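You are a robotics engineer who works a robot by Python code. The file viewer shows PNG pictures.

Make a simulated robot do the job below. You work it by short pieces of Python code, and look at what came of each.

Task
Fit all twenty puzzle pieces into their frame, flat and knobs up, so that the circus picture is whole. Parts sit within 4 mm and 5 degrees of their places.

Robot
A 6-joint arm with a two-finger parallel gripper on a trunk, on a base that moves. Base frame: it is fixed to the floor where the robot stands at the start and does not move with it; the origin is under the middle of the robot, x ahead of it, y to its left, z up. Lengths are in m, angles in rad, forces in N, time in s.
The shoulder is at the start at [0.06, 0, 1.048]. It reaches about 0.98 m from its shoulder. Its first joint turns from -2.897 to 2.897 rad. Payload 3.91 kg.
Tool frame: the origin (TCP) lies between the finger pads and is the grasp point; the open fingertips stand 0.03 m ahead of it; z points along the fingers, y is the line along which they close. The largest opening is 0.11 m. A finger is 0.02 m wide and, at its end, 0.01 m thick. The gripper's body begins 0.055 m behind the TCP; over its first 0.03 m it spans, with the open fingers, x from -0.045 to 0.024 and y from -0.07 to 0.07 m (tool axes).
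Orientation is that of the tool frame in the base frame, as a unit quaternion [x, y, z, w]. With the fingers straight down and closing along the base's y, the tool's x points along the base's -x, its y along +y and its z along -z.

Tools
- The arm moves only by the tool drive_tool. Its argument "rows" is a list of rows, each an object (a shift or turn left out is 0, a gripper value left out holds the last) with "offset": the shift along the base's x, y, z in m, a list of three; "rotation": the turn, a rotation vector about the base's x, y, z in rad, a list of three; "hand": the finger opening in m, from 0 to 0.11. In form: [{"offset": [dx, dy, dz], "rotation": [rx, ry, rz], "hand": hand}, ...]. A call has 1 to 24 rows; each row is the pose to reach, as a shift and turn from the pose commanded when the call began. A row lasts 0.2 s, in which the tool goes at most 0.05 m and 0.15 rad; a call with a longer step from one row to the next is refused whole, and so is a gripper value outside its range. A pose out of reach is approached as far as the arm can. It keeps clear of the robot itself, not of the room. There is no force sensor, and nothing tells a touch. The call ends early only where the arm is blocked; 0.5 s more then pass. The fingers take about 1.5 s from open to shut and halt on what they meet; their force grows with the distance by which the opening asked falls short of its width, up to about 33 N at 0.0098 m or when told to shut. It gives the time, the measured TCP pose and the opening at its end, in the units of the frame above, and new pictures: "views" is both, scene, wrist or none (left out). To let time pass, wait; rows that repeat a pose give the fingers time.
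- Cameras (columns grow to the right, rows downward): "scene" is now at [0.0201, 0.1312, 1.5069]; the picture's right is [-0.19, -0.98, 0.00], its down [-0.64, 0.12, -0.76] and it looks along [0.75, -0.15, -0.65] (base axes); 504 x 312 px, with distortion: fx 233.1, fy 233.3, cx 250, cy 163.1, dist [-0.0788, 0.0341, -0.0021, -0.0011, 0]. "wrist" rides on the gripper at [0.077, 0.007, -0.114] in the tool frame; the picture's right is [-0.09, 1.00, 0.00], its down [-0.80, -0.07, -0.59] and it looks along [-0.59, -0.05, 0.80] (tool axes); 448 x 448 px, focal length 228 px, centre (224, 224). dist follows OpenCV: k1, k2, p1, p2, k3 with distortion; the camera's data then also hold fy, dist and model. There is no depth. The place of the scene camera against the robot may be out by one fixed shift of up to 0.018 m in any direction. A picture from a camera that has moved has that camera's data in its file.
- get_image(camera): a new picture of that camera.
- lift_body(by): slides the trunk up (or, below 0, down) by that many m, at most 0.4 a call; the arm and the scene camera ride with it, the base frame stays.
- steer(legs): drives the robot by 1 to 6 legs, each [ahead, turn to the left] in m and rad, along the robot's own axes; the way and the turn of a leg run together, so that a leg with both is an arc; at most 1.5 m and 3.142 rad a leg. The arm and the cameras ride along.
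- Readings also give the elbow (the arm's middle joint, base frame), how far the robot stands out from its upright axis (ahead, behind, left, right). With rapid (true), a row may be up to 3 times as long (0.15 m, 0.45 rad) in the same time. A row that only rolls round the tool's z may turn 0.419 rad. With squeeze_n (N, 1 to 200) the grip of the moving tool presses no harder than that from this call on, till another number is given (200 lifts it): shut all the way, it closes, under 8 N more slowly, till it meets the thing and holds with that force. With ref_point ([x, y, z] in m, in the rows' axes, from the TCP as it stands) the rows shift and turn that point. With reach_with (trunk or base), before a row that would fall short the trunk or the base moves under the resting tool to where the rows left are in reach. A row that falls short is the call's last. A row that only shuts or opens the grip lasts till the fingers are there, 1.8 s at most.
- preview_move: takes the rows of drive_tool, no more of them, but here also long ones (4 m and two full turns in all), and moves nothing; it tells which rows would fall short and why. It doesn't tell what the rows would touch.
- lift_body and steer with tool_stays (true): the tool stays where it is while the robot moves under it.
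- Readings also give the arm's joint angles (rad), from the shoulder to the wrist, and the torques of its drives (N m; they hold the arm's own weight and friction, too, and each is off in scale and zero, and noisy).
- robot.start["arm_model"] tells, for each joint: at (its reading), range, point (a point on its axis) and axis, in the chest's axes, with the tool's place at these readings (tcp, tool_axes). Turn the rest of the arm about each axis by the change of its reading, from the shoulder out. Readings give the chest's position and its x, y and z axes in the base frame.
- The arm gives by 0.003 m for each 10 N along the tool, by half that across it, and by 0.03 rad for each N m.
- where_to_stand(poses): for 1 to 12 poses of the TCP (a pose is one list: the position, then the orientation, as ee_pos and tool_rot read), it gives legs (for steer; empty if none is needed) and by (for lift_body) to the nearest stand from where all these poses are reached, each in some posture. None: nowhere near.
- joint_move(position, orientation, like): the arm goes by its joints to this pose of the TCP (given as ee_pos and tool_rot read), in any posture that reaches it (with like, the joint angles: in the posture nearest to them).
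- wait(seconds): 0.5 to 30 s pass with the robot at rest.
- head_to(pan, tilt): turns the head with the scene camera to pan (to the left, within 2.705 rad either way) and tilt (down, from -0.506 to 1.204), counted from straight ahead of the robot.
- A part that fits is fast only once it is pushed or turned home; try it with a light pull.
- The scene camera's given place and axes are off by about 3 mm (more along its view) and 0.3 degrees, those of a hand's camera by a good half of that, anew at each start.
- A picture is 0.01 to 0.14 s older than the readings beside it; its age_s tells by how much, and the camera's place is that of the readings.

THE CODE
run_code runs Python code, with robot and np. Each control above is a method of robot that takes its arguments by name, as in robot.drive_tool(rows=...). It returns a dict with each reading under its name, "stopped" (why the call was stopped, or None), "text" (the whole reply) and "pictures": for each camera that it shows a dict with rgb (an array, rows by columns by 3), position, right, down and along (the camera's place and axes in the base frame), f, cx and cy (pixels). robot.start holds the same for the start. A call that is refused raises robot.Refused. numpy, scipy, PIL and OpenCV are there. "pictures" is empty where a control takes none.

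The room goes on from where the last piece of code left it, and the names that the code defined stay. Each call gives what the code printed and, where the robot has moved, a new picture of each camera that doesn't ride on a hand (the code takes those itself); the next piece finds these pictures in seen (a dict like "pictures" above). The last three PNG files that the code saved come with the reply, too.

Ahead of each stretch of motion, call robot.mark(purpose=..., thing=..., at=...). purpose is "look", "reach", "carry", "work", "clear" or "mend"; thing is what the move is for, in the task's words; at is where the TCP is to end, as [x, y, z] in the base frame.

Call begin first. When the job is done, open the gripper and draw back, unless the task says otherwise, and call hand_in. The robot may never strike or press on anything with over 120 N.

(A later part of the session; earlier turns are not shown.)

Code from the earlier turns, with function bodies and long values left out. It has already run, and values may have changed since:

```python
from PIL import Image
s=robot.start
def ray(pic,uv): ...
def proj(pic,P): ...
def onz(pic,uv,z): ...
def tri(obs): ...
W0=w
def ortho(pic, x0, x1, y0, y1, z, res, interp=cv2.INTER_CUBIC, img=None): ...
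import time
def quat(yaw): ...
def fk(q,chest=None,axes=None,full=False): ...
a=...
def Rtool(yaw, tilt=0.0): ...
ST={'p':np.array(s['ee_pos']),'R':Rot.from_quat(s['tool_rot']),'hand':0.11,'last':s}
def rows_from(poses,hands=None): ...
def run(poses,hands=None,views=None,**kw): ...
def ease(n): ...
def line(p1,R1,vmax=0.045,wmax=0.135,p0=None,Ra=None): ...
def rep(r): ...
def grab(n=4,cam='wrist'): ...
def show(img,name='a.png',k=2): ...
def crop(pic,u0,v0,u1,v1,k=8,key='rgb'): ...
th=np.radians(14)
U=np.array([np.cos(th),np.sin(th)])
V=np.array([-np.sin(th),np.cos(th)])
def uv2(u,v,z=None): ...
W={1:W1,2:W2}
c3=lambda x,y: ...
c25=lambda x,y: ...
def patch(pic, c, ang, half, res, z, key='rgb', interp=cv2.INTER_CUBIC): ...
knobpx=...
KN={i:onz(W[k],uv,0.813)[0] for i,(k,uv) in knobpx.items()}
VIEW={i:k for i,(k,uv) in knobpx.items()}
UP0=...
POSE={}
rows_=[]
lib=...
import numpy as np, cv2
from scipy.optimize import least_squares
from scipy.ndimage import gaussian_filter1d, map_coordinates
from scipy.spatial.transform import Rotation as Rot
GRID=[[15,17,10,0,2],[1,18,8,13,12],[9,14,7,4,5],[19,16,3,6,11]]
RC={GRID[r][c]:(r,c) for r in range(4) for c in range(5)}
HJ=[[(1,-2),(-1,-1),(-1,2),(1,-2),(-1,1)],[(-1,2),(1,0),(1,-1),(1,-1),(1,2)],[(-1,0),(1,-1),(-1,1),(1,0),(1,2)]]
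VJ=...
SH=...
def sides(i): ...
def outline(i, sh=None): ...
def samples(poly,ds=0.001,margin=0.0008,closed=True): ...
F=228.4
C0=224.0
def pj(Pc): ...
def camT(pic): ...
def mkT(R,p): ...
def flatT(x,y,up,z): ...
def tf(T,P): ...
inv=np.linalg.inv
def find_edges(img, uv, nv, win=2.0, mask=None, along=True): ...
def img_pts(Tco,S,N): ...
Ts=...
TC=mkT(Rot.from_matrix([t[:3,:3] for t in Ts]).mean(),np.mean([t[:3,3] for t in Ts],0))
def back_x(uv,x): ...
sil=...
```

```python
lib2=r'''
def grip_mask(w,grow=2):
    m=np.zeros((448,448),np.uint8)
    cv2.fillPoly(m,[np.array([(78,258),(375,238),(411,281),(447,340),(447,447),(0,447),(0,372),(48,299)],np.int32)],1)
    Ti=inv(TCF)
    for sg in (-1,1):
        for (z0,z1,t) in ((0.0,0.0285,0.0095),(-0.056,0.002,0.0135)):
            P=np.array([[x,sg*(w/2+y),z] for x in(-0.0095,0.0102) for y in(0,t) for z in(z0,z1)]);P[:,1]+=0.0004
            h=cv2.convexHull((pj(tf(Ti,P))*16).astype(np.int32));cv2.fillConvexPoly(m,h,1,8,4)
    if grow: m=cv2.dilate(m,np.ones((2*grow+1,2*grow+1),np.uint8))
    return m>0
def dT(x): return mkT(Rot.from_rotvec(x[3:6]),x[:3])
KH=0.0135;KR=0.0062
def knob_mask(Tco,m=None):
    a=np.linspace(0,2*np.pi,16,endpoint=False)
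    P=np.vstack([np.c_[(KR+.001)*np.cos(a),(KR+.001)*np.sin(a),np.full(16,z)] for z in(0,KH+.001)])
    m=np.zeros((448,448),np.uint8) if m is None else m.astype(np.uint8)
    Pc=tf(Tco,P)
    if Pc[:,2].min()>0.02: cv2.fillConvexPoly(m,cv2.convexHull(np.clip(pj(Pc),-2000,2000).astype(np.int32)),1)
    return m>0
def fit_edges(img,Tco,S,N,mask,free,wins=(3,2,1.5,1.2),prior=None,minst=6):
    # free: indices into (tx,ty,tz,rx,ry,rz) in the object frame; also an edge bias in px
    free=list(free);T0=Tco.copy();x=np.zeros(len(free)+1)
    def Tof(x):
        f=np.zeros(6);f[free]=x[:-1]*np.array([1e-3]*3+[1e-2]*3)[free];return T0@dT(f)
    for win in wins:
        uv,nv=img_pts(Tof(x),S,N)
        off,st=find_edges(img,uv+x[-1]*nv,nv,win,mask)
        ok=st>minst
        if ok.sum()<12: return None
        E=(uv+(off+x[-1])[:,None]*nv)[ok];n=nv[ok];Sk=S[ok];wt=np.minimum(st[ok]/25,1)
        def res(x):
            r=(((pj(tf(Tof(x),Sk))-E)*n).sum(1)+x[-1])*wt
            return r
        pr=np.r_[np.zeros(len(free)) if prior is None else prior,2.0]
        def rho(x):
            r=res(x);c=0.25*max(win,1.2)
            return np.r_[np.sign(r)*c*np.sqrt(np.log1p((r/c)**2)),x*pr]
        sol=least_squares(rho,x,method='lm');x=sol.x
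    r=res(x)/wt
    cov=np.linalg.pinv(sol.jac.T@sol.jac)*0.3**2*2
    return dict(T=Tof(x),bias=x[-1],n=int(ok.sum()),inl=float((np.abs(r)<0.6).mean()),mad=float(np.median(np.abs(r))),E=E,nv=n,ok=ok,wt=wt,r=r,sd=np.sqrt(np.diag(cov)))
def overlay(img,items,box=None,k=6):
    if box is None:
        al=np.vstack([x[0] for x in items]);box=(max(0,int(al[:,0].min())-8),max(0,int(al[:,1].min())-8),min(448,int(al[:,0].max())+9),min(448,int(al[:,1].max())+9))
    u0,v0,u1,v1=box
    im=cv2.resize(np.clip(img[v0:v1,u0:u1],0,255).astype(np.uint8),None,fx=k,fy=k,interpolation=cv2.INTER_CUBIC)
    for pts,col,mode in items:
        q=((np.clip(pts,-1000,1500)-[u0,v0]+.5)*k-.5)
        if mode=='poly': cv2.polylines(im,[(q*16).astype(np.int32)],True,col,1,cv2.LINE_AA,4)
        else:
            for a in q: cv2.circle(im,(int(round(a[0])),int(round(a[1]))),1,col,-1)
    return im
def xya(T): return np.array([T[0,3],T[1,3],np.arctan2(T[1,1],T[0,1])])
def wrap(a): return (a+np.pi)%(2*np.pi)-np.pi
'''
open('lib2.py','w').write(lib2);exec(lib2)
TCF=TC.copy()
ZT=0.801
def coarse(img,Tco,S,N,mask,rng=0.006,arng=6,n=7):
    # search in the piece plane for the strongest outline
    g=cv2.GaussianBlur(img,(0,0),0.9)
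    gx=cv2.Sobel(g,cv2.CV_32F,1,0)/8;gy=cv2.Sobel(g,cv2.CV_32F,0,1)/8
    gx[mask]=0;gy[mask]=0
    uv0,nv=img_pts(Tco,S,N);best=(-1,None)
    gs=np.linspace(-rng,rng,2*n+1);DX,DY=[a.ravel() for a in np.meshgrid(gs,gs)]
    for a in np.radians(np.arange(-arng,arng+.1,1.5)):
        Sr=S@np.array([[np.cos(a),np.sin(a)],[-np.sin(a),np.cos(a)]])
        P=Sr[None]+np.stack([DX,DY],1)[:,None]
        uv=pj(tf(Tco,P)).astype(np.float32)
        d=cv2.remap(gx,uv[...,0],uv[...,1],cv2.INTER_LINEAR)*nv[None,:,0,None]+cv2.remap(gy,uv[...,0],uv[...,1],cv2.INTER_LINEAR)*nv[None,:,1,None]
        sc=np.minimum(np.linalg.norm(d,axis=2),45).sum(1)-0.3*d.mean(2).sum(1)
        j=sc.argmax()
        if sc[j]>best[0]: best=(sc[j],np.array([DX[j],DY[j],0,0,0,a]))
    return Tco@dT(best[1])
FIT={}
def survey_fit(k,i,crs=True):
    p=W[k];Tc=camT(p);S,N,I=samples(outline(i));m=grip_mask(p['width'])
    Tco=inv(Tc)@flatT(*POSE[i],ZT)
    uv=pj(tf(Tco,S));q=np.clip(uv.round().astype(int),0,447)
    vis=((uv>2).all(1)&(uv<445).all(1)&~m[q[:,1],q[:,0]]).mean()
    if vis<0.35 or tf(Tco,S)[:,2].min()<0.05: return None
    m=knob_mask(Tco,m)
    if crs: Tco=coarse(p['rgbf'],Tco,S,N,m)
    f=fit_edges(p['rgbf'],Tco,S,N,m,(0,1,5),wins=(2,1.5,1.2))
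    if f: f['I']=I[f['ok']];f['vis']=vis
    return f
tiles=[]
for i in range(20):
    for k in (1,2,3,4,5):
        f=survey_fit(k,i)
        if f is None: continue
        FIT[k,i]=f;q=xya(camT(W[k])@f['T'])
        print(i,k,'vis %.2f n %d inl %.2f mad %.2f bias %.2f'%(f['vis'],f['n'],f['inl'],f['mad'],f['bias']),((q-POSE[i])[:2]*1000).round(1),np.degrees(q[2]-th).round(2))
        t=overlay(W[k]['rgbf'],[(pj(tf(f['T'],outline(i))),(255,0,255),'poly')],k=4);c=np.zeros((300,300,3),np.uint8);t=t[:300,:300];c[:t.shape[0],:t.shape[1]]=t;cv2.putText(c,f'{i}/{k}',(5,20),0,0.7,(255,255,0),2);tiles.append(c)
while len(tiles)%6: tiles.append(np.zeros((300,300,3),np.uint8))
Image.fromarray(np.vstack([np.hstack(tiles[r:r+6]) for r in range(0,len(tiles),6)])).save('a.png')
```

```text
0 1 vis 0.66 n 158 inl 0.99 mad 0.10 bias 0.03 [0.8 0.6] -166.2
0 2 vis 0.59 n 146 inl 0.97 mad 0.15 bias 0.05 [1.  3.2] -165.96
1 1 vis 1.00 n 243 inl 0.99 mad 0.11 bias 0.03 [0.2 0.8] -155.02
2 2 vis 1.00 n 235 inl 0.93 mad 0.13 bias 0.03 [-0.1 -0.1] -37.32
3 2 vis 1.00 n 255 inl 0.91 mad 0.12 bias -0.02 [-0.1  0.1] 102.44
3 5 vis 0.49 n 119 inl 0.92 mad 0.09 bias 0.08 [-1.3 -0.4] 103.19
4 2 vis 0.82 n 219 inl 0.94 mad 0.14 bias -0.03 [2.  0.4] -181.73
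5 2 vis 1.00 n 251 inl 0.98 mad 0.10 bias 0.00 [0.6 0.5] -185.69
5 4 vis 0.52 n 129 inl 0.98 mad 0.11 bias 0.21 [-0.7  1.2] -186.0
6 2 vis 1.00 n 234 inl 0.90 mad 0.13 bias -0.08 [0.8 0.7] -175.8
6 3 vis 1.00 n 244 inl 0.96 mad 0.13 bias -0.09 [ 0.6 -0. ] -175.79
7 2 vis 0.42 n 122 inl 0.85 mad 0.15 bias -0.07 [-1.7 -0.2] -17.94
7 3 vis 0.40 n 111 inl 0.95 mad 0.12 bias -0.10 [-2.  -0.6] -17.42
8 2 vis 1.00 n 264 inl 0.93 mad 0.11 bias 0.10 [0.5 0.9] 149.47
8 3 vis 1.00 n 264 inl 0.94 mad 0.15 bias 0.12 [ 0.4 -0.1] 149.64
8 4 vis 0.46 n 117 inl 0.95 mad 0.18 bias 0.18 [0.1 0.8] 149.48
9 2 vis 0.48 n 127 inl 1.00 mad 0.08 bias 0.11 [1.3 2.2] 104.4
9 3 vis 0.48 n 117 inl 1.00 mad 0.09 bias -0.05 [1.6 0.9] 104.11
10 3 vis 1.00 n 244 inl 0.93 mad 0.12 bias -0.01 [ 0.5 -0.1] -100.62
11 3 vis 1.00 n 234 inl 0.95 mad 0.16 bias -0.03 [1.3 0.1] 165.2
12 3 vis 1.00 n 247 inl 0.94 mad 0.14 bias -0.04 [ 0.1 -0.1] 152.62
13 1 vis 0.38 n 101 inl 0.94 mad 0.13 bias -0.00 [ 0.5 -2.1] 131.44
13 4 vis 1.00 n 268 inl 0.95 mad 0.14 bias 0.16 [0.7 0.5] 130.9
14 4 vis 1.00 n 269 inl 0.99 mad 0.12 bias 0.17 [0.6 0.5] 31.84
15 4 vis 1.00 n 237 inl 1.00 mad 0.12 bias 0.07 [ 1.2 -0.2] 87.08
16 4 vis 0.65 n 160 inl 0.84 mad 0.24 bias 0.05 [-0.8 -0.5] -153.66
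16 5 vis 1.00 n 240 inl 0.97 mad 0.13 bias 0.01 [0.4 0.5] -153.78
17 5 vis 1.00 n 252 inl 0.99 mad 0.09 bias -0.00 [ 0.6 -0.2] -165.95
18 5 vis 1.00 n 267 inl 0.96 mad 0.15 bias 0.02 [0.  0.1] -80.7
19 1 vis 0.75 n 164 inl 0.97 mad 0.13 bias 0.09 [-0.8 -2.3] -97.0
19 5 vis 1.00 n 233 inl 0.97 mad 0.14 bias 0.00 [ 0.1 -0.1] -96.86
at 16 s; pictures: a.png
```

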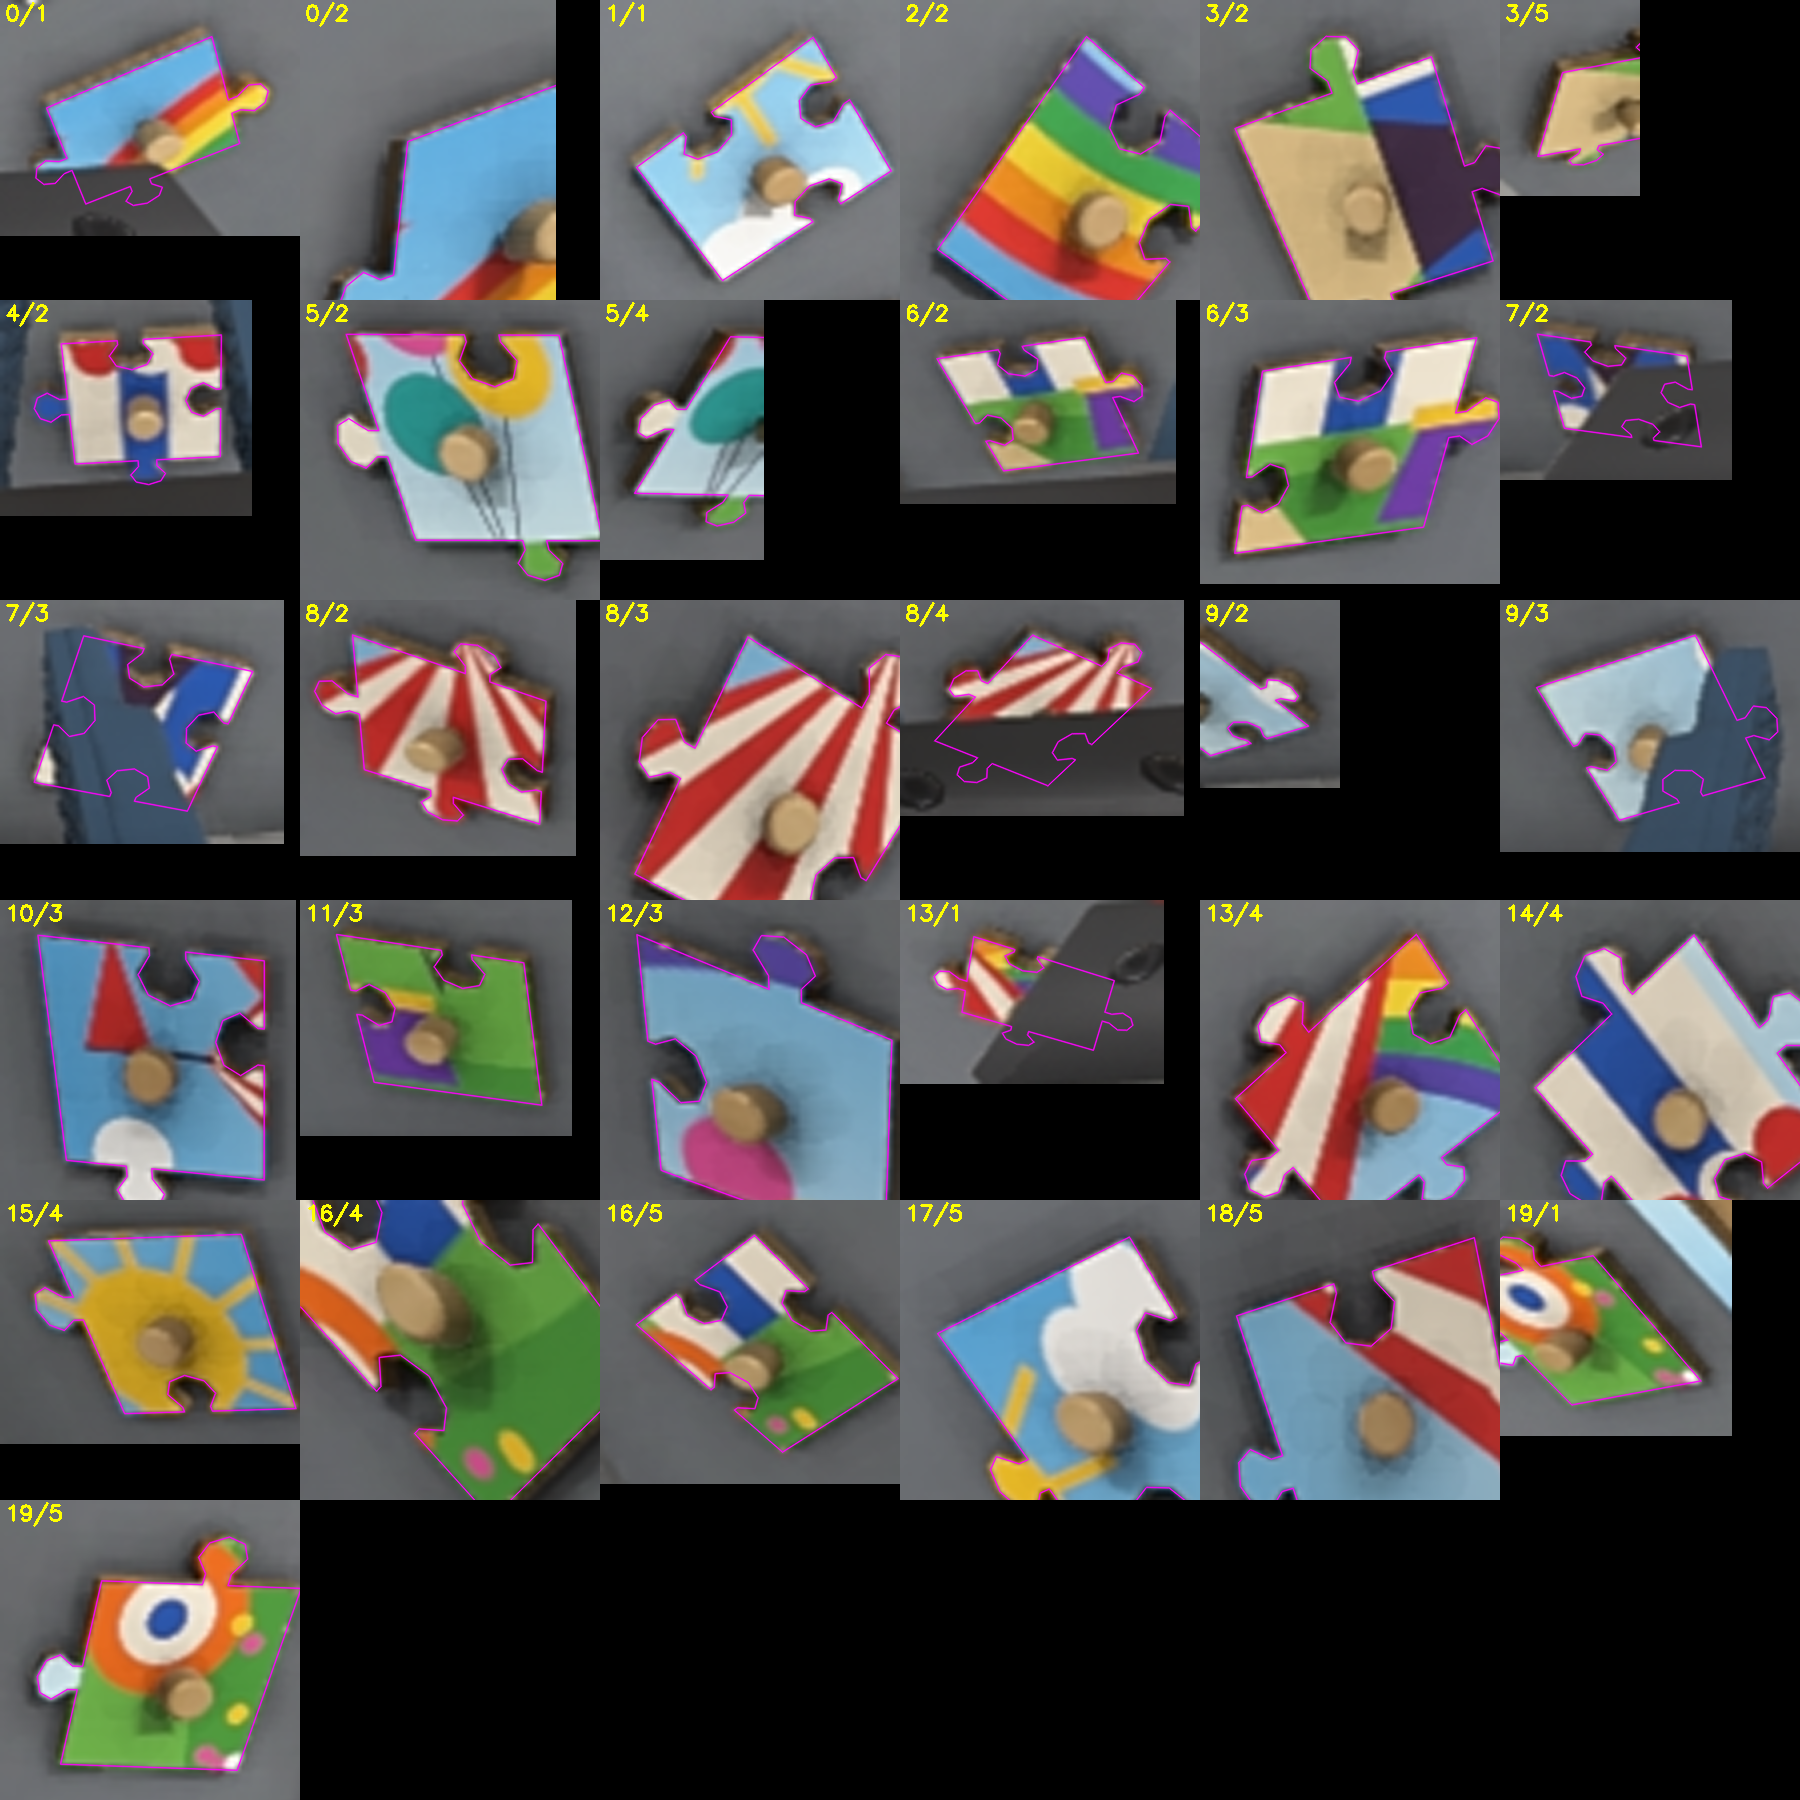

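```python
FR=dict(w=0.271,h=0.217,rim=0.015)
def frame_poly(fr=None):
    fr=fr or FR;w,h,r=fr['w']/2,fr['h']/2,fr['rim']
    inner=np.array([(-w,-h),(-w,h),(w,h),(w,-h)])   # CW: normal points into the opening
    outer=np.array([(-w-r,-h-r),(w+r,-h-r),(w+r,h+r),(-w-r,h+r)])
    return inner,outer
def frame_samples(ds=0.0015):
    a,b=frame_poly();S1,N1,I1=samples(a,ds,0.002);S2,N2,I2=samples(b,ds,0.002);I2[:,0]+=4
    return np.vstack([S1,S2]),np.vstack([N1,N2]),np.vstack([I1,I2])
FP=np.r_[np.array([0.7769,0.0991])-0.1085*U+0.1355*V,th];ZF=0.8064
ims=[]
for k in (1,2,4,5):
    p=W[k];Tc=camT(p);S,N,I=frame_samples();m=grip_mask(p['width'])
    Tco=inv(Tc)@flatT(*FP,ZF);ok=tf(Tco,S)[:,2]>0.05;S,N,I=S[ok],N[ok],I[ok]
    f=fit_edges(p['rgbf'],Tco,S,N,m,(0,1,5),wins=(4,3,2,1.5),prior=[.05,.05,.5])
    f['I']=I[f['ok']];FIT[k,'F']=f;q=xya(Tc@f['T'])
    print(k,'n %d inl %.2f mad %.2f bias %.2f'%(f['n'],f['inl'],f['mad'],f['bias']),((q-FP)[:2]*1000).round(1),np.degrees(q[2]-th).round(2))
    print([ (int(j),round(float(np.median(f['r'][f['I'][:,0]==j])),2)) for j in np.unique(f['I'][:,0])])
    ims.append(overlay(p['rgbf'],[(pj(tf(f['T'],S)),(255,0,255),'pts'),(f['E'],(0,0,0),'pts')],box=(0,0,448,280),k=2))
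Image.fromarray(np.vstack([np.hstack(ims[:2]),np.hstack(ims[2:])])).save('a.png')
```

```text
1 n 830 inl 0.68 mad 0.33 bias 0.04 [ 2.  -2.3] 0.0
[(0, -0.08), (1, -0.99), (2, -0.84), (3, -0.17), (4, -0.03), (5, 0.62), (6, 0.58), (7, 0.13)]
2 n 270 inl 1.00 mad 0.12 bias 0.29 [2.9 0.7] 0.09
[(1, -0.01), (6, 0.01)]
4 n 69 inl 1.00 mad 0.18 bias 0.18 [ 1.  -1.1] -0.04
[(1, -0.06), (2, -0.15), (5, -0.04), (6, -0.05)]
5 n 421 inl 0.99 mad 0.13 bias 0.14 [ 0.9 -2. ] 0.05
[(1, -0.01), (2, -0.01), (5, 0.0), (6, -0.03)]
at 16 s; pictures: a.png
```

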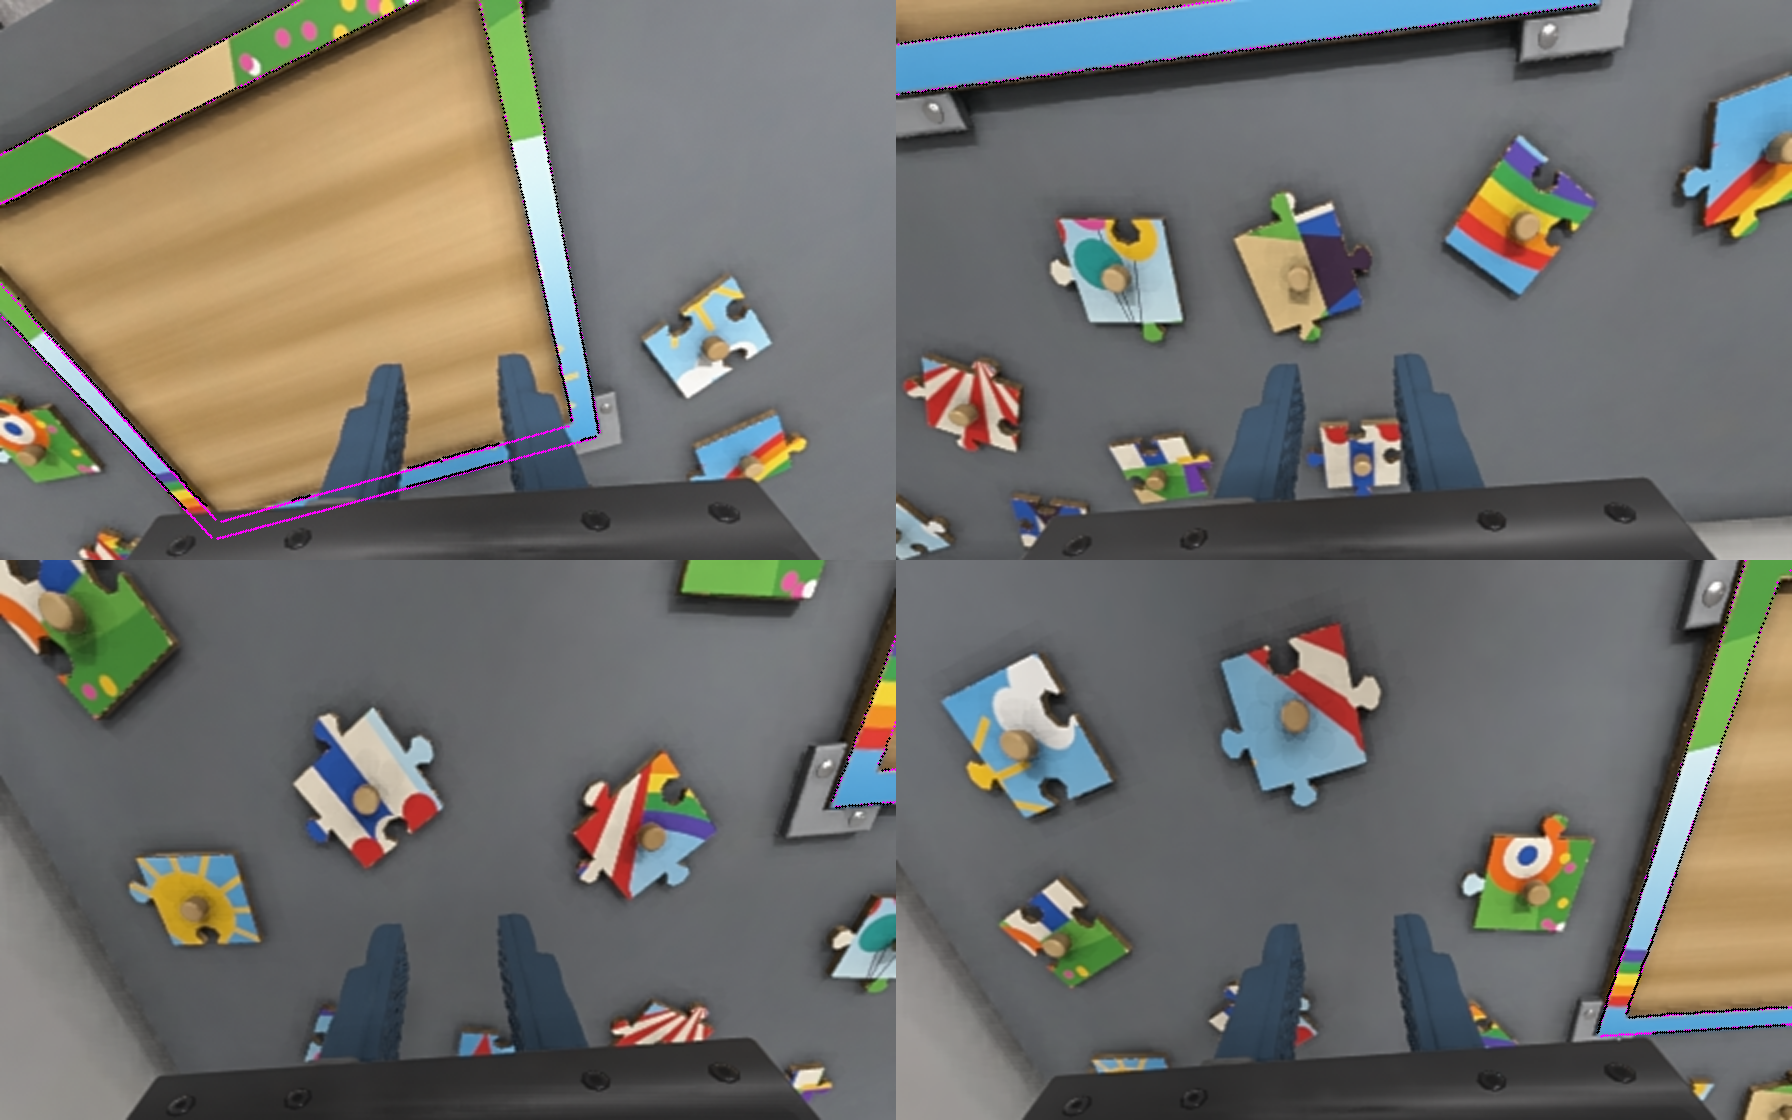

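```python
def pts_from(poly,I):
    j=I[:,0].astype(int);t=I[:,1:2];return poly[j]*(1-t)+poly[(j+1)%len(poly)]*t
def frame_pts(I,fr):
    a,b=frame_poly(fr);j=I[:,0].astype(int);t=I[:,1:2];A=np.vstack([a,b]);B=np.vstack([np.roll(a,-1,0),np.roll(b,-1,0)]);return A[j]*(1-t)+B[j]*t
for k in FIT:
    if k[1]!='F': POSE[k[1]]=POSE[k[1]] if k[0]!=VIEW[k[1]] else xya(camT(W[k[0]])@FIT[k]['T'])
def BA(views,fitf=False):
    spec=[];x0=[]
    def add(n,v): v=np.atleast_1d(v).astype(float);spec.append((n,len(x0),len(v)));x0.extend(v)
    for i in range(20): add(('p',i),np.zeros(3))
    add('F',np.zeros(3));add('z',[ZT*1e3,ZF*1e3]);add('fr',[FR['w']*1e3,FR['h']*1e3,FR['rim']*1e3])
    add('sh',np.r_[SH['a'],SH['step'],SH['tab'].ravel(),SH['blank'].ravel()]);add('m',np.zeros(6));add('f',[0,0]);add('b',0)
    for k in views: add(('c',k),np.zeros(6))
    x0=np.array(x0);sc=np.array([1e-3]*6)
    def un(x):
        d={n:x[a:a+l] for n,a,l in spec};v=d['sh']
        tab=v[2:12].reshape(5,2).copy();bl=v[12:].reshape(5,2).copy()
        for h in(tab,bl): h[0,1]=0;h[4,0]=0
        d['SH']=dict(a=v[0],step=v[1],tab=tab,blank=bl);d['FR']=dict(zip(('w','h','rim'),d['fr']/1e3));return d
    def res(x):
        d=un(x);R=[]
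        Tc={k:inv(camT(W[k])@dT(d['m']*sc)@dT(d['c',k]*sc)) for k in views};ol={}
        for (k,i),f in FIT.items():
            if k not in views: continue
            if i=='F': T=flatT(*(FP+d['F']*1e-3),d['z'][1]/1e3);S=frame_pts(f['I'],d['FR'])
            else:
                if i not in ol: ol[i]=outline(i,d['SH'])
                T=flatT(*(POSE[i]+d['p',i]*1e-3),d['z'][0]/1e3);S=pts_from(ol[i],f['I'])
            uv=pj(tf(Tc[k]@T,S))-C0;uv=C0+uv*(1+d['f'][0]/100+d['f'][1]/100*(uv**2).sum(1,keepdims=True)/F**2)
            r=(((uv-f['E'])*f['nv']).sum(1)+d['b'])*f['wt']/0.3
            R.append(np.sign(r)*np.sqrt(np.log1p(r*r))*0.6)
        for k in views: R.append(d['c',k]/(np.array([.5,.5,.5,1.5,1.5,1.5])*(5 if k==1 else 1)))
        R.append(d['m']/np.array([1.5,1.5,3,3,3,3]));R.append(d['f']/(5 if fitf else 1e-3));R.append((x-x0)*1e-2)
        return np.concatenate(R)
    sol=least_squares(res,x0,method='trf',max_nfev=25);d=un(sol.x)
    sd=un(np.sqrt(np.diag(np.linalg.pinv(sol.jac.T@sol.jac))))
    return d,sd,sol
t0=time.time()
d,sd,sol=BA((1,2,3,4,5),True);print(time.time()-t0,sol.cost)
for n in ['z','fr','F','m','f','b']+[('c',k) for k in (1,2,3,4,5)]: print(n,d[n].round(2),sd[n].round(2))
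print(d['SH'])
```

```text
72.10235500335693 507.01111598637453
z [801.49 805.28] [2.59 2.59]
fr [271.85 217.1   15.21] [0.43 0.34 0.06]
F [ 2.08  0.15 -1.05] [2.16 1.56 1.35]
m [ 0.09 -0.22 -0.67 -1.32 -1.49  1.82] [1.48 1.49 2.95 1.21 1.04 1.25]
f [ 0.03 -0.04] [0.19 0.05]
b [0.1] [0.03]
('c', 1) [ 3.26  0.81  0.11  2.22  0.04 -2.36] [0.79 0.62 0.46 1.35 1.01 0.83]
('c', 2) [-0.14  0.08 -0.53 -0.26  0.26 -0.29] [0.43 0.38 0.33 1.04 0.95 0.82]
('c', 3) [-0.03 -0.06 -0.3  -0.59 -0.46  0.38] [0.35 0.37 0.31 1.15 0.97 0.89]
('c', 4) [ 0.03  0.19  1.18  0.16 -0.32 -0.33] [0.35 0.34 0.29 1.05 0.9  0.85]
('c', 5) [ 0.01 -0.27 -0.37  0.27  0.15  0.78] [0.38 0.36 0.31 1.   0.9  0.79]
{'a': np.float64(26.447483186875143), 'step': np.float64(3.504741554511072), 'tab': array([[ 3.31500707,  0.        ],
       [ 3.6220542 ,  2.7477974 ],
       [ 6.38877416,  6.7378164 ],
       [ 4.79384746, 10.26769633],
       [ 0.        , 11.86437704]]), 'blank': array([[-13.04699736,   0.        ],
       [ 22.29292582,  27.24613897],
       [  7.66264775,   5.53163775],
       [  5.79360948,   9.86237228],
       [  0.        ,  11.85867069]])}
at 16 s; pictures: none, as the robot has not moved
```

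```python
for i in range(20): POSE[i]=POSE[i]+d['p',i]*1e-3
FP=FP+d['F']*1e-3;ZT,ZF=d['z']/1e3
SH.update(a=26.47,step=3.5,tab=np.array([[3.4,0],[3.55,2.7],[6.4,6.75],[4.75,10.25],[0,11.9]]),blank=np.array([[4.35,0],[4.4,1.6],[7.55,5.6],[5.65,9.9],[0,11.95]]))
FR.update(w=0.2715,h=0.2171,rim=0.0152)
def wall_strip(k,T,a,b,z0=-0.012,z1=0.003):
    ts=np.linspace(0,1,120);zs=np.arange(z1,z0,-0.0001)
    P=np.array(a)[None,None]*(1-ts[None,:,None])+np.array(b)[None,None]*ts[None,:,None];P=np.concatenate([np.broadcast_to(P,(len(zs),120,2)),np.broadcast_to(zs[:,None,None],(len(zs),120,1))],2)
    uv=pj(tf(T,P)).astype(np.float32);return zs,cv2.remap(W[k]['rgbf'],uv[...,0],uv[...,1],cv2.INTER_CUBIC)
import matplotlib;matplotlib.use('Agg');import matplotlib.pyplot as plt
fig,ax=plt.subplots(2,3,figsize=(16,9));ax=ax.ravel();a=0.02647
for j,(k,i,A,B) in enumerate([(1,0,(-.02,a),(.02,a)),(1,1,(0.002,a),(.024,a)),(3,12,(a,-.02),(a,.02)),(5,'F',(.1357,-.08),(.1357,.08)),(1,'F',(.1357,-.05),(.1357,.05)),(1,'F',(-.03,.1085),(0.1,.1085))]):
    if j==3: A,B=(.151,-.08),(.151,.06)
    if j==5: A,B=(-.075,.1085),(-.04,.1085)
    zs,im=wall_strip(k,FIT[k,i]['T'],A,B,-0.016)
    for c in range(3): ax[j].plot(zs*1e3,im.mean(1)[:,c],'rgb'[c])
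    ax[j].set_title(f'{k} {i}');ax[j].grid()
plt.savefig('a.png',dpi=80)
# knob height
for (k,i) in [(1,1),(2,4),(3,11),(5,16),(5,17),(5,19),(3,12),(4,15),(2,2),(5,18)]:
    T=FIT[k,i]['T'];best=[]
    an=np.linspace(0,2*np.pi,40,endpoint=False);N=np.c_[np.cos(an),np.sin(an)]
    uvk=knobpx[i][1];dd=inv(T)[:3,:3]@np.r_[(np.array(uvk)-C0)/F,1];o=inv(T)[:3,3]
    t=-(o[:2]@dd[:2])/(dd[:2]@dd[:2]);print(k,i,((o+t*dd)*1000).round(1))
tiles=[]
for (k,i) in [(1,1),(2,4),(3,11),(5,16),(5,17),(5,19),(3,12),(4,15)]:
    T=FIT[k,i]['T'];it=[(pj(tf(T,np.c_[0.006*N,np.full(40,z)])),c,'poly') for z,c in((0,(255,0,255)),(0.014,(0,0,255)))]
    u,v=pj(tf(T,np.array([0,0,.007]))).astype(int);tiles.append(overlay(W[k]['rgbf'],it,box=(u-15,v-15,u+15,v+15),k=12))
Image.fromarray(np.vstack([np.hstack(tiles[:4]),np.hstack(tiles[4:])])).save('b.png')
Z0=ZT-0.006
for k,pts in((3,[c3(75,738),c3(420,722),c3(900,685),c3(1340,657),c3(0,640)]),(4,[c3(0,325),c3(265,765)]),(5,[c3(0,455),c3(215,780)])):
    P=onz(W[k],np.array(pts),Z0);print(k,(P[:,:2]@U).round(3),(P[:,:2]@V).round(3))
```

```text
Traceback (most recent call last):
  File "code20", line 10, in <module>
    import matplotlib;matplotlib.use('Agg');import matplotlib.pyplot as plt
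    ^^^^^^^^^^^^^^^^^
ModuleNotFoundError: No module named 'matplotlib'
at 16 s; pictures: none, as the robot has not moved
```

```python
a=0.02647;strips=[]
for j,(k,i,A,B) in enumerate([(1,0,(-.02,a),(.02,a)),(1,1,(0.002,a),(.024,a)),(3,12,(a,-.02),(a,.02)),(5,'F',(.151,-.08),(.151,.06)),(1,'F',(.1357,-.05),(.1357,.05)),(1,'F',(-.075,.1085),(-.04,.1085))]):
    zs,im=wall_strip(k,FIT[k,i]['T'],A,B,-0.016)
    pr=im.mean(1);g=np.linalg.norm(np.gradient(gaussian_filter1d(pr,3,axis=0),axis=0),axis=1)
    pk=[(round(zs[q]*1e3,1),round(float(g[q]),2)) for q in range(1,len(g)-1) if g[q]>g[q-1] and g[q]>g[q+1] and g[q]>0.25];print(k,i,pk)
    t=cv2.resize(np.clip(im,0,255).astype(np.uint8),None,fx=2,fy=4)
    for z in range(0,-16,-2): cv2.putText(t,str(z),(12,int((3-z)*40)+4),0,.4,(255,255,255));cv2.line(t,(0,int((3-z)*40)),(10,int((3-z)*40)),(255,255,255))
    strips.append(t)
Image.fromarray(np.hstack(strips)).save('a.png')
an=np.linspace(0,2*np.pi,40,endpoint=False);NC=np.c_[np.cos(an),np.sin(an)]
for (k,i) in [(1,1),(2,4),(3,11),(5,16),(5,17),(5,19),(3,12),(4,15),(2,2),(5,18)]:
    T=FIT[k,i]['T']
    uvk=knobpx[i][1];dd=inv(T)[:3,:3]@np.r_[(np.array(uvk)-C0)/F,1];o=inv(T)[:3,3]
    t=-(o[:2]@dd[:2])/(dd[:2]@dd[:2]);print(k,i,((o+t*dd)*1000).round(1))
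tiles=[]
for (k,i) in [(1,1),(2,4),(3,11),(5,16),(5,17),(5,19),(3,12),(4,15)]:
    T=FIT[k,i]['T'];it=[(pj(tf(T,np.c_[0.006*NC,np.full(40,z)])),c,'poly') for z,c in((0,(255,0,255)),(0.014,(0,0,255)))]
    u,v=pj(tf(T,np.array([0,0,.007]))).astype(int);tiles.append(overlay(W[k]['rgbf'],it,box=(u-15,v-15,u+15,v+15),k=12))
Image.fromarray(np.vstack([np.hstack(tiles[:4]),np.hstack(tiles[4:])])).save('b.png')
Z0=ZT-0.006
for k,pts in((3,[c3(75,738),c3(420,722),c3(900,685),c3(1340,657),c3(0,640)]),(4,[c3(0,325),c3(265,765)]),(5,[c3(0,455),c3(215,780)])):
    P=onz(W[k],np.array(pts),Z0);print(k,(P[:,:2]@U).round(3),(P[:,:2]@V).round(3))
```

```text
1 0 [(np.float64(-0.1), 4.73), (np.float64(-5.8), 1.64), (np.float64(-10.3), 0.74)]
1 1 [(np.float64(-0.1), 4.98), (np.float64(-3.7), 0.72), (np.float64(-6.2), 1.71), (np.float64(-10.2), 0.67)]
3 12 [(np.float64(0.1), 6.19), (np.float64(-6.0), 0.55), (np.float64(-11.1), 0.55), (np.float64(-15.0), 0.39)]
5 F [(np.float64(0.7), 8.01), (np.float64(-6.0), 0.95), (np.float64(-9.6), 1.49), (np.float64(-14.4), 1.13)]
1 F [(np.float64(1.6), 0.8), (np.float64(-1.5), 8.84), (np.float64(-8.2), 3.61), (np.float64(-12.3), 0.65)]
1 F [(np.float64(0.6), 2.37), (np.float64(-2.6), 4.39), (np.float64(-9.0), 0.78), (np.float64(-13.7), 0.89)]
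1 1 [-0.4 -0.1 11.1]
2 4 [0.1 0.  9.5]
3 11 [-0.7  0.6 11. ]
5 16 [-0.1  0.6 12. ]
5 17 [ 0.1  0.5 11.4]
5 19 [ 0.1 -0.1 12. ]
3 12 [-0.   0.1 11.9]
4 15 [-0.5 -0.4 10.6]
2 2 [-0.   0.  12.4]
5 18 [ 0.   0.  12.4]
3 [1.108 1.113 1.109 1.11  1.051] [-0.522 -0.35  -0.121  0.074 -0.52 ]
4 [0.747 0.951] [-0.521 -0.522]
5 [0.643 0.814] [-0.521 -0.523]
at 16 s; pictures: a.png, b.png
```

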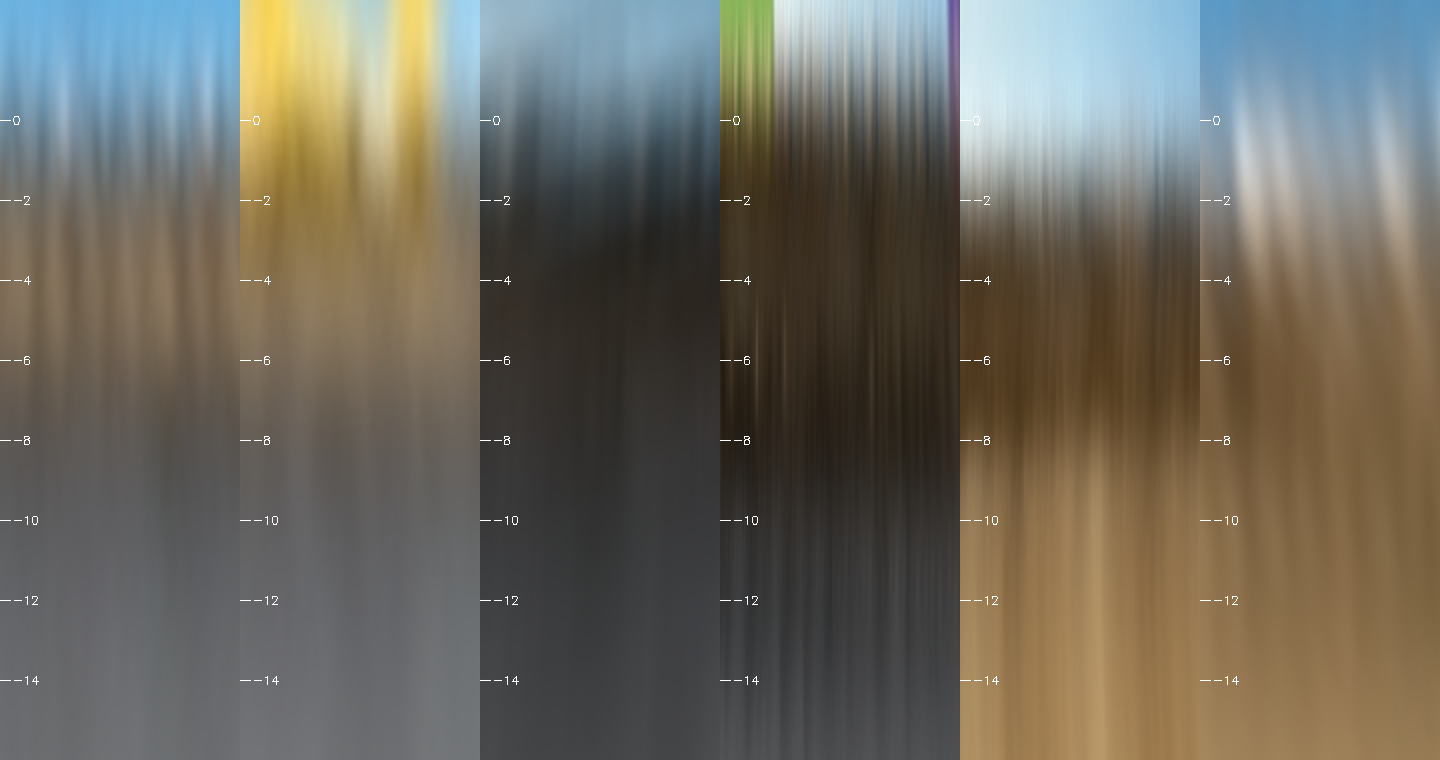

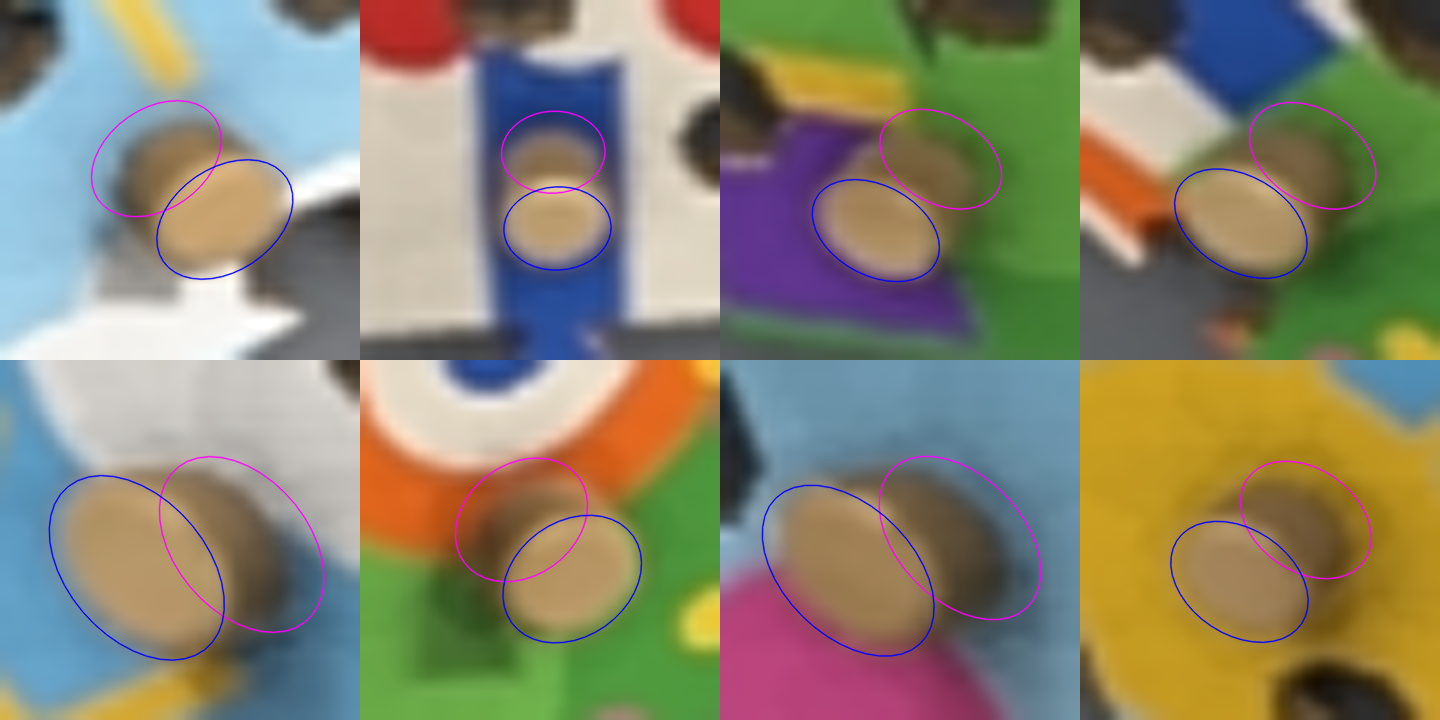

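```python
SHO=np.array([0.3143,-0.1305])+0.06*np.array([np.cos(0.2385),np.sin(0.2385)]);SHZ=1.048
PITCH=0.0542
def cell_xy(i):
    r,c=RC[i];return np.array([(c-2)*PITCH,(1.5-r)*PITCH])
def cell_world(i): return tf(flatT(*FP,ZF),cell_xy(i))
def armdir(p): return wrap(np.arctan2(p[1]-SHO[1],p[0]-SHO[0])-th)
HB=np.array([[x,y,z] for x in(-.045,.024) for y in(-.06,.06) for z in(-.055,-.11)]+[[.112,y,z] for y in(-.03,.035) for z in(-.09,-.15)])
def tcp_for(xy,ztip,R): return np.r_[xy[:2],ztip+0.005]-R.apply([0,0,0.025])
def clear(p,R):
    P=p+R.apply(HB);wz=p+R.apply([0,0,-.205])
    cu=min(1.110-(P[:,:2]@U).max(),1.110-wz[:2]@U-.07);cv=min((P[:,:2]@V).min()+.522,wz[:2]@V+.522-.078)
    return min(cu,cv),np.linalg.norm(wz-np.r_[SHO,SHZ])
TILT={i:0 for i in range(20)};TILT.update({7:12,9:8,11:8,15:8,16:8,18:-10})
ORDER=[19,16,3,6,11,9,14,7,4,5,1,18,8,13,12,15,17,10,0,2]
def options(i):
    out=[];dl=np.degrees(wrap(FP[2]-POSE[i][2]));c=cell_world(i)
    for g in range(-200,201,5):
        if abs(g-np.degrees(armdir(POSE[i])))>160: continue
        R=Rtool(th+np.radians(g),np.radians(TILT[i]));cl,dw=clear(tcp_for(POSE[i],ZT+.003,R),R)
        if cl<0.017 or not .305<dw<.765: continue
        for p in (g+dl,g+dl-360,g+dl+360):
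            if abs(p-np.degrees(armdir(c)))>160: continue
            R=Rtool(th+np.radians(p),np.radians(TILT[i]));_,d2=clear(tcp_for(c,ZF+.003,R),R)
            if d2<.305: continue
            out.append((g,p,cl))
    return out
def plan(order,p0,first=None):
    S_={(None,p0):(0,[])}
    for i in order:
        N_={}
        op=options(i)
        if first is not None and i==order[0]: op=[o for o in op if o[0]==first]
        if not op: print('no option',i)
        for g,p,cl in op:
            b=min(((c+max(abs(g-k[1]),50)+0.001*(g-k[1])**2,h) for k,(c,h) in S_.items()),key=lambda x:x[0])
            N_[g,p]=(b[0]+abs(p-g)+0.004*(p+15)**2+0.5*max(0,abs(p)-110),b[1]+[(i,g,p,cl)])
        S_=N_
    return min(S_.values(),key=lambda x:x[0])[1]
PLAN=plan(ORDER,0,-75)
for x in PLAN: print(x[0],RC[x[0]],'grasp',x[1],'place %.0f'%x[2],'tilt',TILT[x[0]],'wall %.3f'%x[3])
```

```text
19 (3, 0) grasp -75 place 22 tilt 0 wall 0.276
16 (3, 1) grasp -60 place 94 tilt 8 wall 0.019
3 (3, 2) grasp 145 place 43 tilt 0 wall 0.115
6 (3, 3) grasp 115 place -69 tilt 0 wall 0.023
11 (3, 4) grasp -20 place 175 tilt 8 wall 0.019
9 (2, 0) grasp 5 place -99 tilt 8 wall 0.020
14 (2, 1) grasp -20 place -52 tilt 0 wall 0.107
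7 (2, 2) grasp 0 place 18 tilt 12 wall 0.022
4 (2, 3) grasp -70 place 112 tilt 0 wall 0.024
5 (2, 4) grasp 115 place -59 tilt 0 wall 0.158
1 (1, 0) grasp -110 place 45 tilt 0 wall 0.286
18 (1, 1) grasp 15 place 96 tilt -10 wall 0.168
8 (1, 2) grasp 150 place 1 tilt 0 wall 0.049
13 (1, 3) grasp 105 place -26 tilt 0 wall 0.208
12 (1, 4) grasp 40 place -112 tilt 0 wall 0.044
15 (0, 0) grasp -120 place 153 tilt 8 wall 0.019
17 (0, 1) grasp -105 place 61 tilt 0 wall 0.030
10 (0, 2) grasp 10 place 111 tilt 0 wall 0.082
0 (0, 3) grasp 160 place -34 tilt 0 wall 0.143
2 (0, 4) grasp -50 place -13 tilt 0 wall 0.163
at 16 s; pictures: none, as the robot has not moved
```

```python
ST['yaw']=0.0;ST['tilt']=0.0
def sstep(t): t=np.clip(t,0,1);return t*t*(3-2*t)
def trap(t,a=0.25):
    t=np.clip(t,0,1);v=1/(1-a)
    return np.where(t<a,v*t*t/(2*a),np.where(t>1-a,1-v*(1-t)**2/(2*a),v*(t-a/2)))
def arc(p1,yaw1,tilt1,ztravel,n_up=2,n_dn=2,R1=None):
    # tip-centred path: rise, swing round the shoulder, sink. yaw/tilt in degrees (table frame)
    Ra=ST['R'];y0,t0=ST['yaw'],ST['tilt'];Rn=lambda y,t:Rtool(th+np.radians(y),np.radians(t))
    R1=R1 or Rn(yaw1,tilt1);e0=(Ra*Rn(y0,t0).inv()).as_rotvec();e1=(R1*Rn(yaw1,tilt1).inv()).as_rotvec()
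    k=np.array([0,0,.025]);a=ST['p']+Ra.apply(k);b=np.array(p1)+R1.apply(k)
    pol=lambda p:(np.linalg.norm(p[:2]-SHO),np.arctan2(p[1]-SHO[1],p[0]-SHO[0]))
    (r0,f0),(r1,f1)=pol(a),pol(b);zt=ztravel+0.005
    def build(m):
        n=n_up+m+n_dn;out=[]
        for j in range(1,n+1):
            s_=float(trap((j-n_up)/m,min(0.35,2.5/m)))
            r=r0+(r1-r0)*s_;f=f0+(f1-f0)*s_
            if n_up: z=a[2]+(zt-a[2])*sstep(j/(n_up+1.5))
            else: z=a[2]+(zt-a[2])*sstep(j/max(m-1,1))
            z=z+(b[2]-zt)*sstep(1-(n-j)/(n_dn+1.5))
            R=Rot.from_rotvec(e0*(1-s_)+e1*s_)*Rn(y0+(yaw1-y0)*s_,t0+(tilt1-t0)*s_)
            out.append((np.r_[SHO+r*np.array([np.cos(f),np.sin(f)]),z]-R.apply(k),R))
        out[-1]=(np.array(p1,float),R1);return out
    def steps(o):
        P=np.array([ST['p']]+[x[0] for x in o]);Rs=[Ra]+[x[1] for x in o]
        return np.linalg.norm(np.diff(P,axis=0),axis=1).max(),max((Rs[j+1]*Rs[j].inv()).magnitude() for j in range(len(o)))
    for m in range(2,25-n_up-n_dn):
        o=build(m);dp,dr=steps(o)
        if dp<0.047 and dr<0.147: return o,False
    dp,dr=steps(o);assert dp<0.08 and dr<0.3,(dp,dr)
    return o,True
def go(p1,yaw1,tilt1,ztravel,hand=None,n_up=2,n_dn=2,R1=None,**kw):
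    o,rapid=arc(p1,yaw1,tilt1,ztravel,n_up,n_dn,R1)
    if rapid: kw['rapid']=True
    pv=robot.preview_move(rows=rows_from(o))['text']
    assert 'every row is in reach' in pv,pv
    r=run(o,[hand]*len(o),**kw);ST['yaw'],ST['tilt']=yaw1,tilt1;print(len(o),'rows','rapid' if rapid else '');rep(r);return r
NV=[5]
def snap(n=10,tag=''):
    p=grab(n);p['cmd']=(ST['p'].copy(),ST['R']);p['tag']=tag;p['tau']=ST['last']['joint torques'];NV[0]+=1;W[NV[0]]=p;p['k']=NV[0];return p
i=19;R=Rtool(th+np.radians(-75));tgt=tcp_for(POSE[i],ZT+0.025,R)
robot.mark(purpose='reach',thing='puzzle piece with the ball (bottom-left corner)',at=tcp_for(POSE[i],ZT+0.003,R).tolist())
r=go(tgt,-75,0,ZT+0.04,hand=0.028,n_up=0,n_dn=1)
p=snap(12,'hover19');k=p['k']
it=[]
for j in range(20):
    f=survey_fit(k,j)
    if f: FIT[k,j]=f;q=xya(camT(p)@f['T']);print(j,'vis %.2f inl %.2f mad %.2f bias %.2f'%(f['vis'],f['inl'],f['mad'],f['bias']),((q-POSE[j])[:2]*1000).round(1),np.degrees(wrap(q[2]-POSE[j][2])).round(2));it.append((pj(tf(f['T'],outline(j))),(255,0,255),'poly'))
Image.fromarray(overlay(p['rgbf'],it,box=(0,0,448,290),k=3)).save('a.png')
```

```text
13 rows 
t 19.1 pos [0.7036, 0.0031, 0.8565] err mm [0.1 1.  0. ] rot err deg [-0.04  0.16  0.33] w 0.0285 q [-0.106, 0.412, 0.0, 2.398, -0.003, 0.335, 1.407] tau [0.92, -15.22, 0.6, -2.03, 0.03, -0.01, 0.11] chest [0.3144, -0.1306, 1.0478]
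13 vis 0.64 inl 0.93 mad 0.17 bias 0.09 [-1.1 -3.7] 0.12
19 vis 0.68 inl 0.95 mad 0.19 bias 0.08 [-1.2 -3.8] 0.02
at 19 s; pictures: scene, a.png
```

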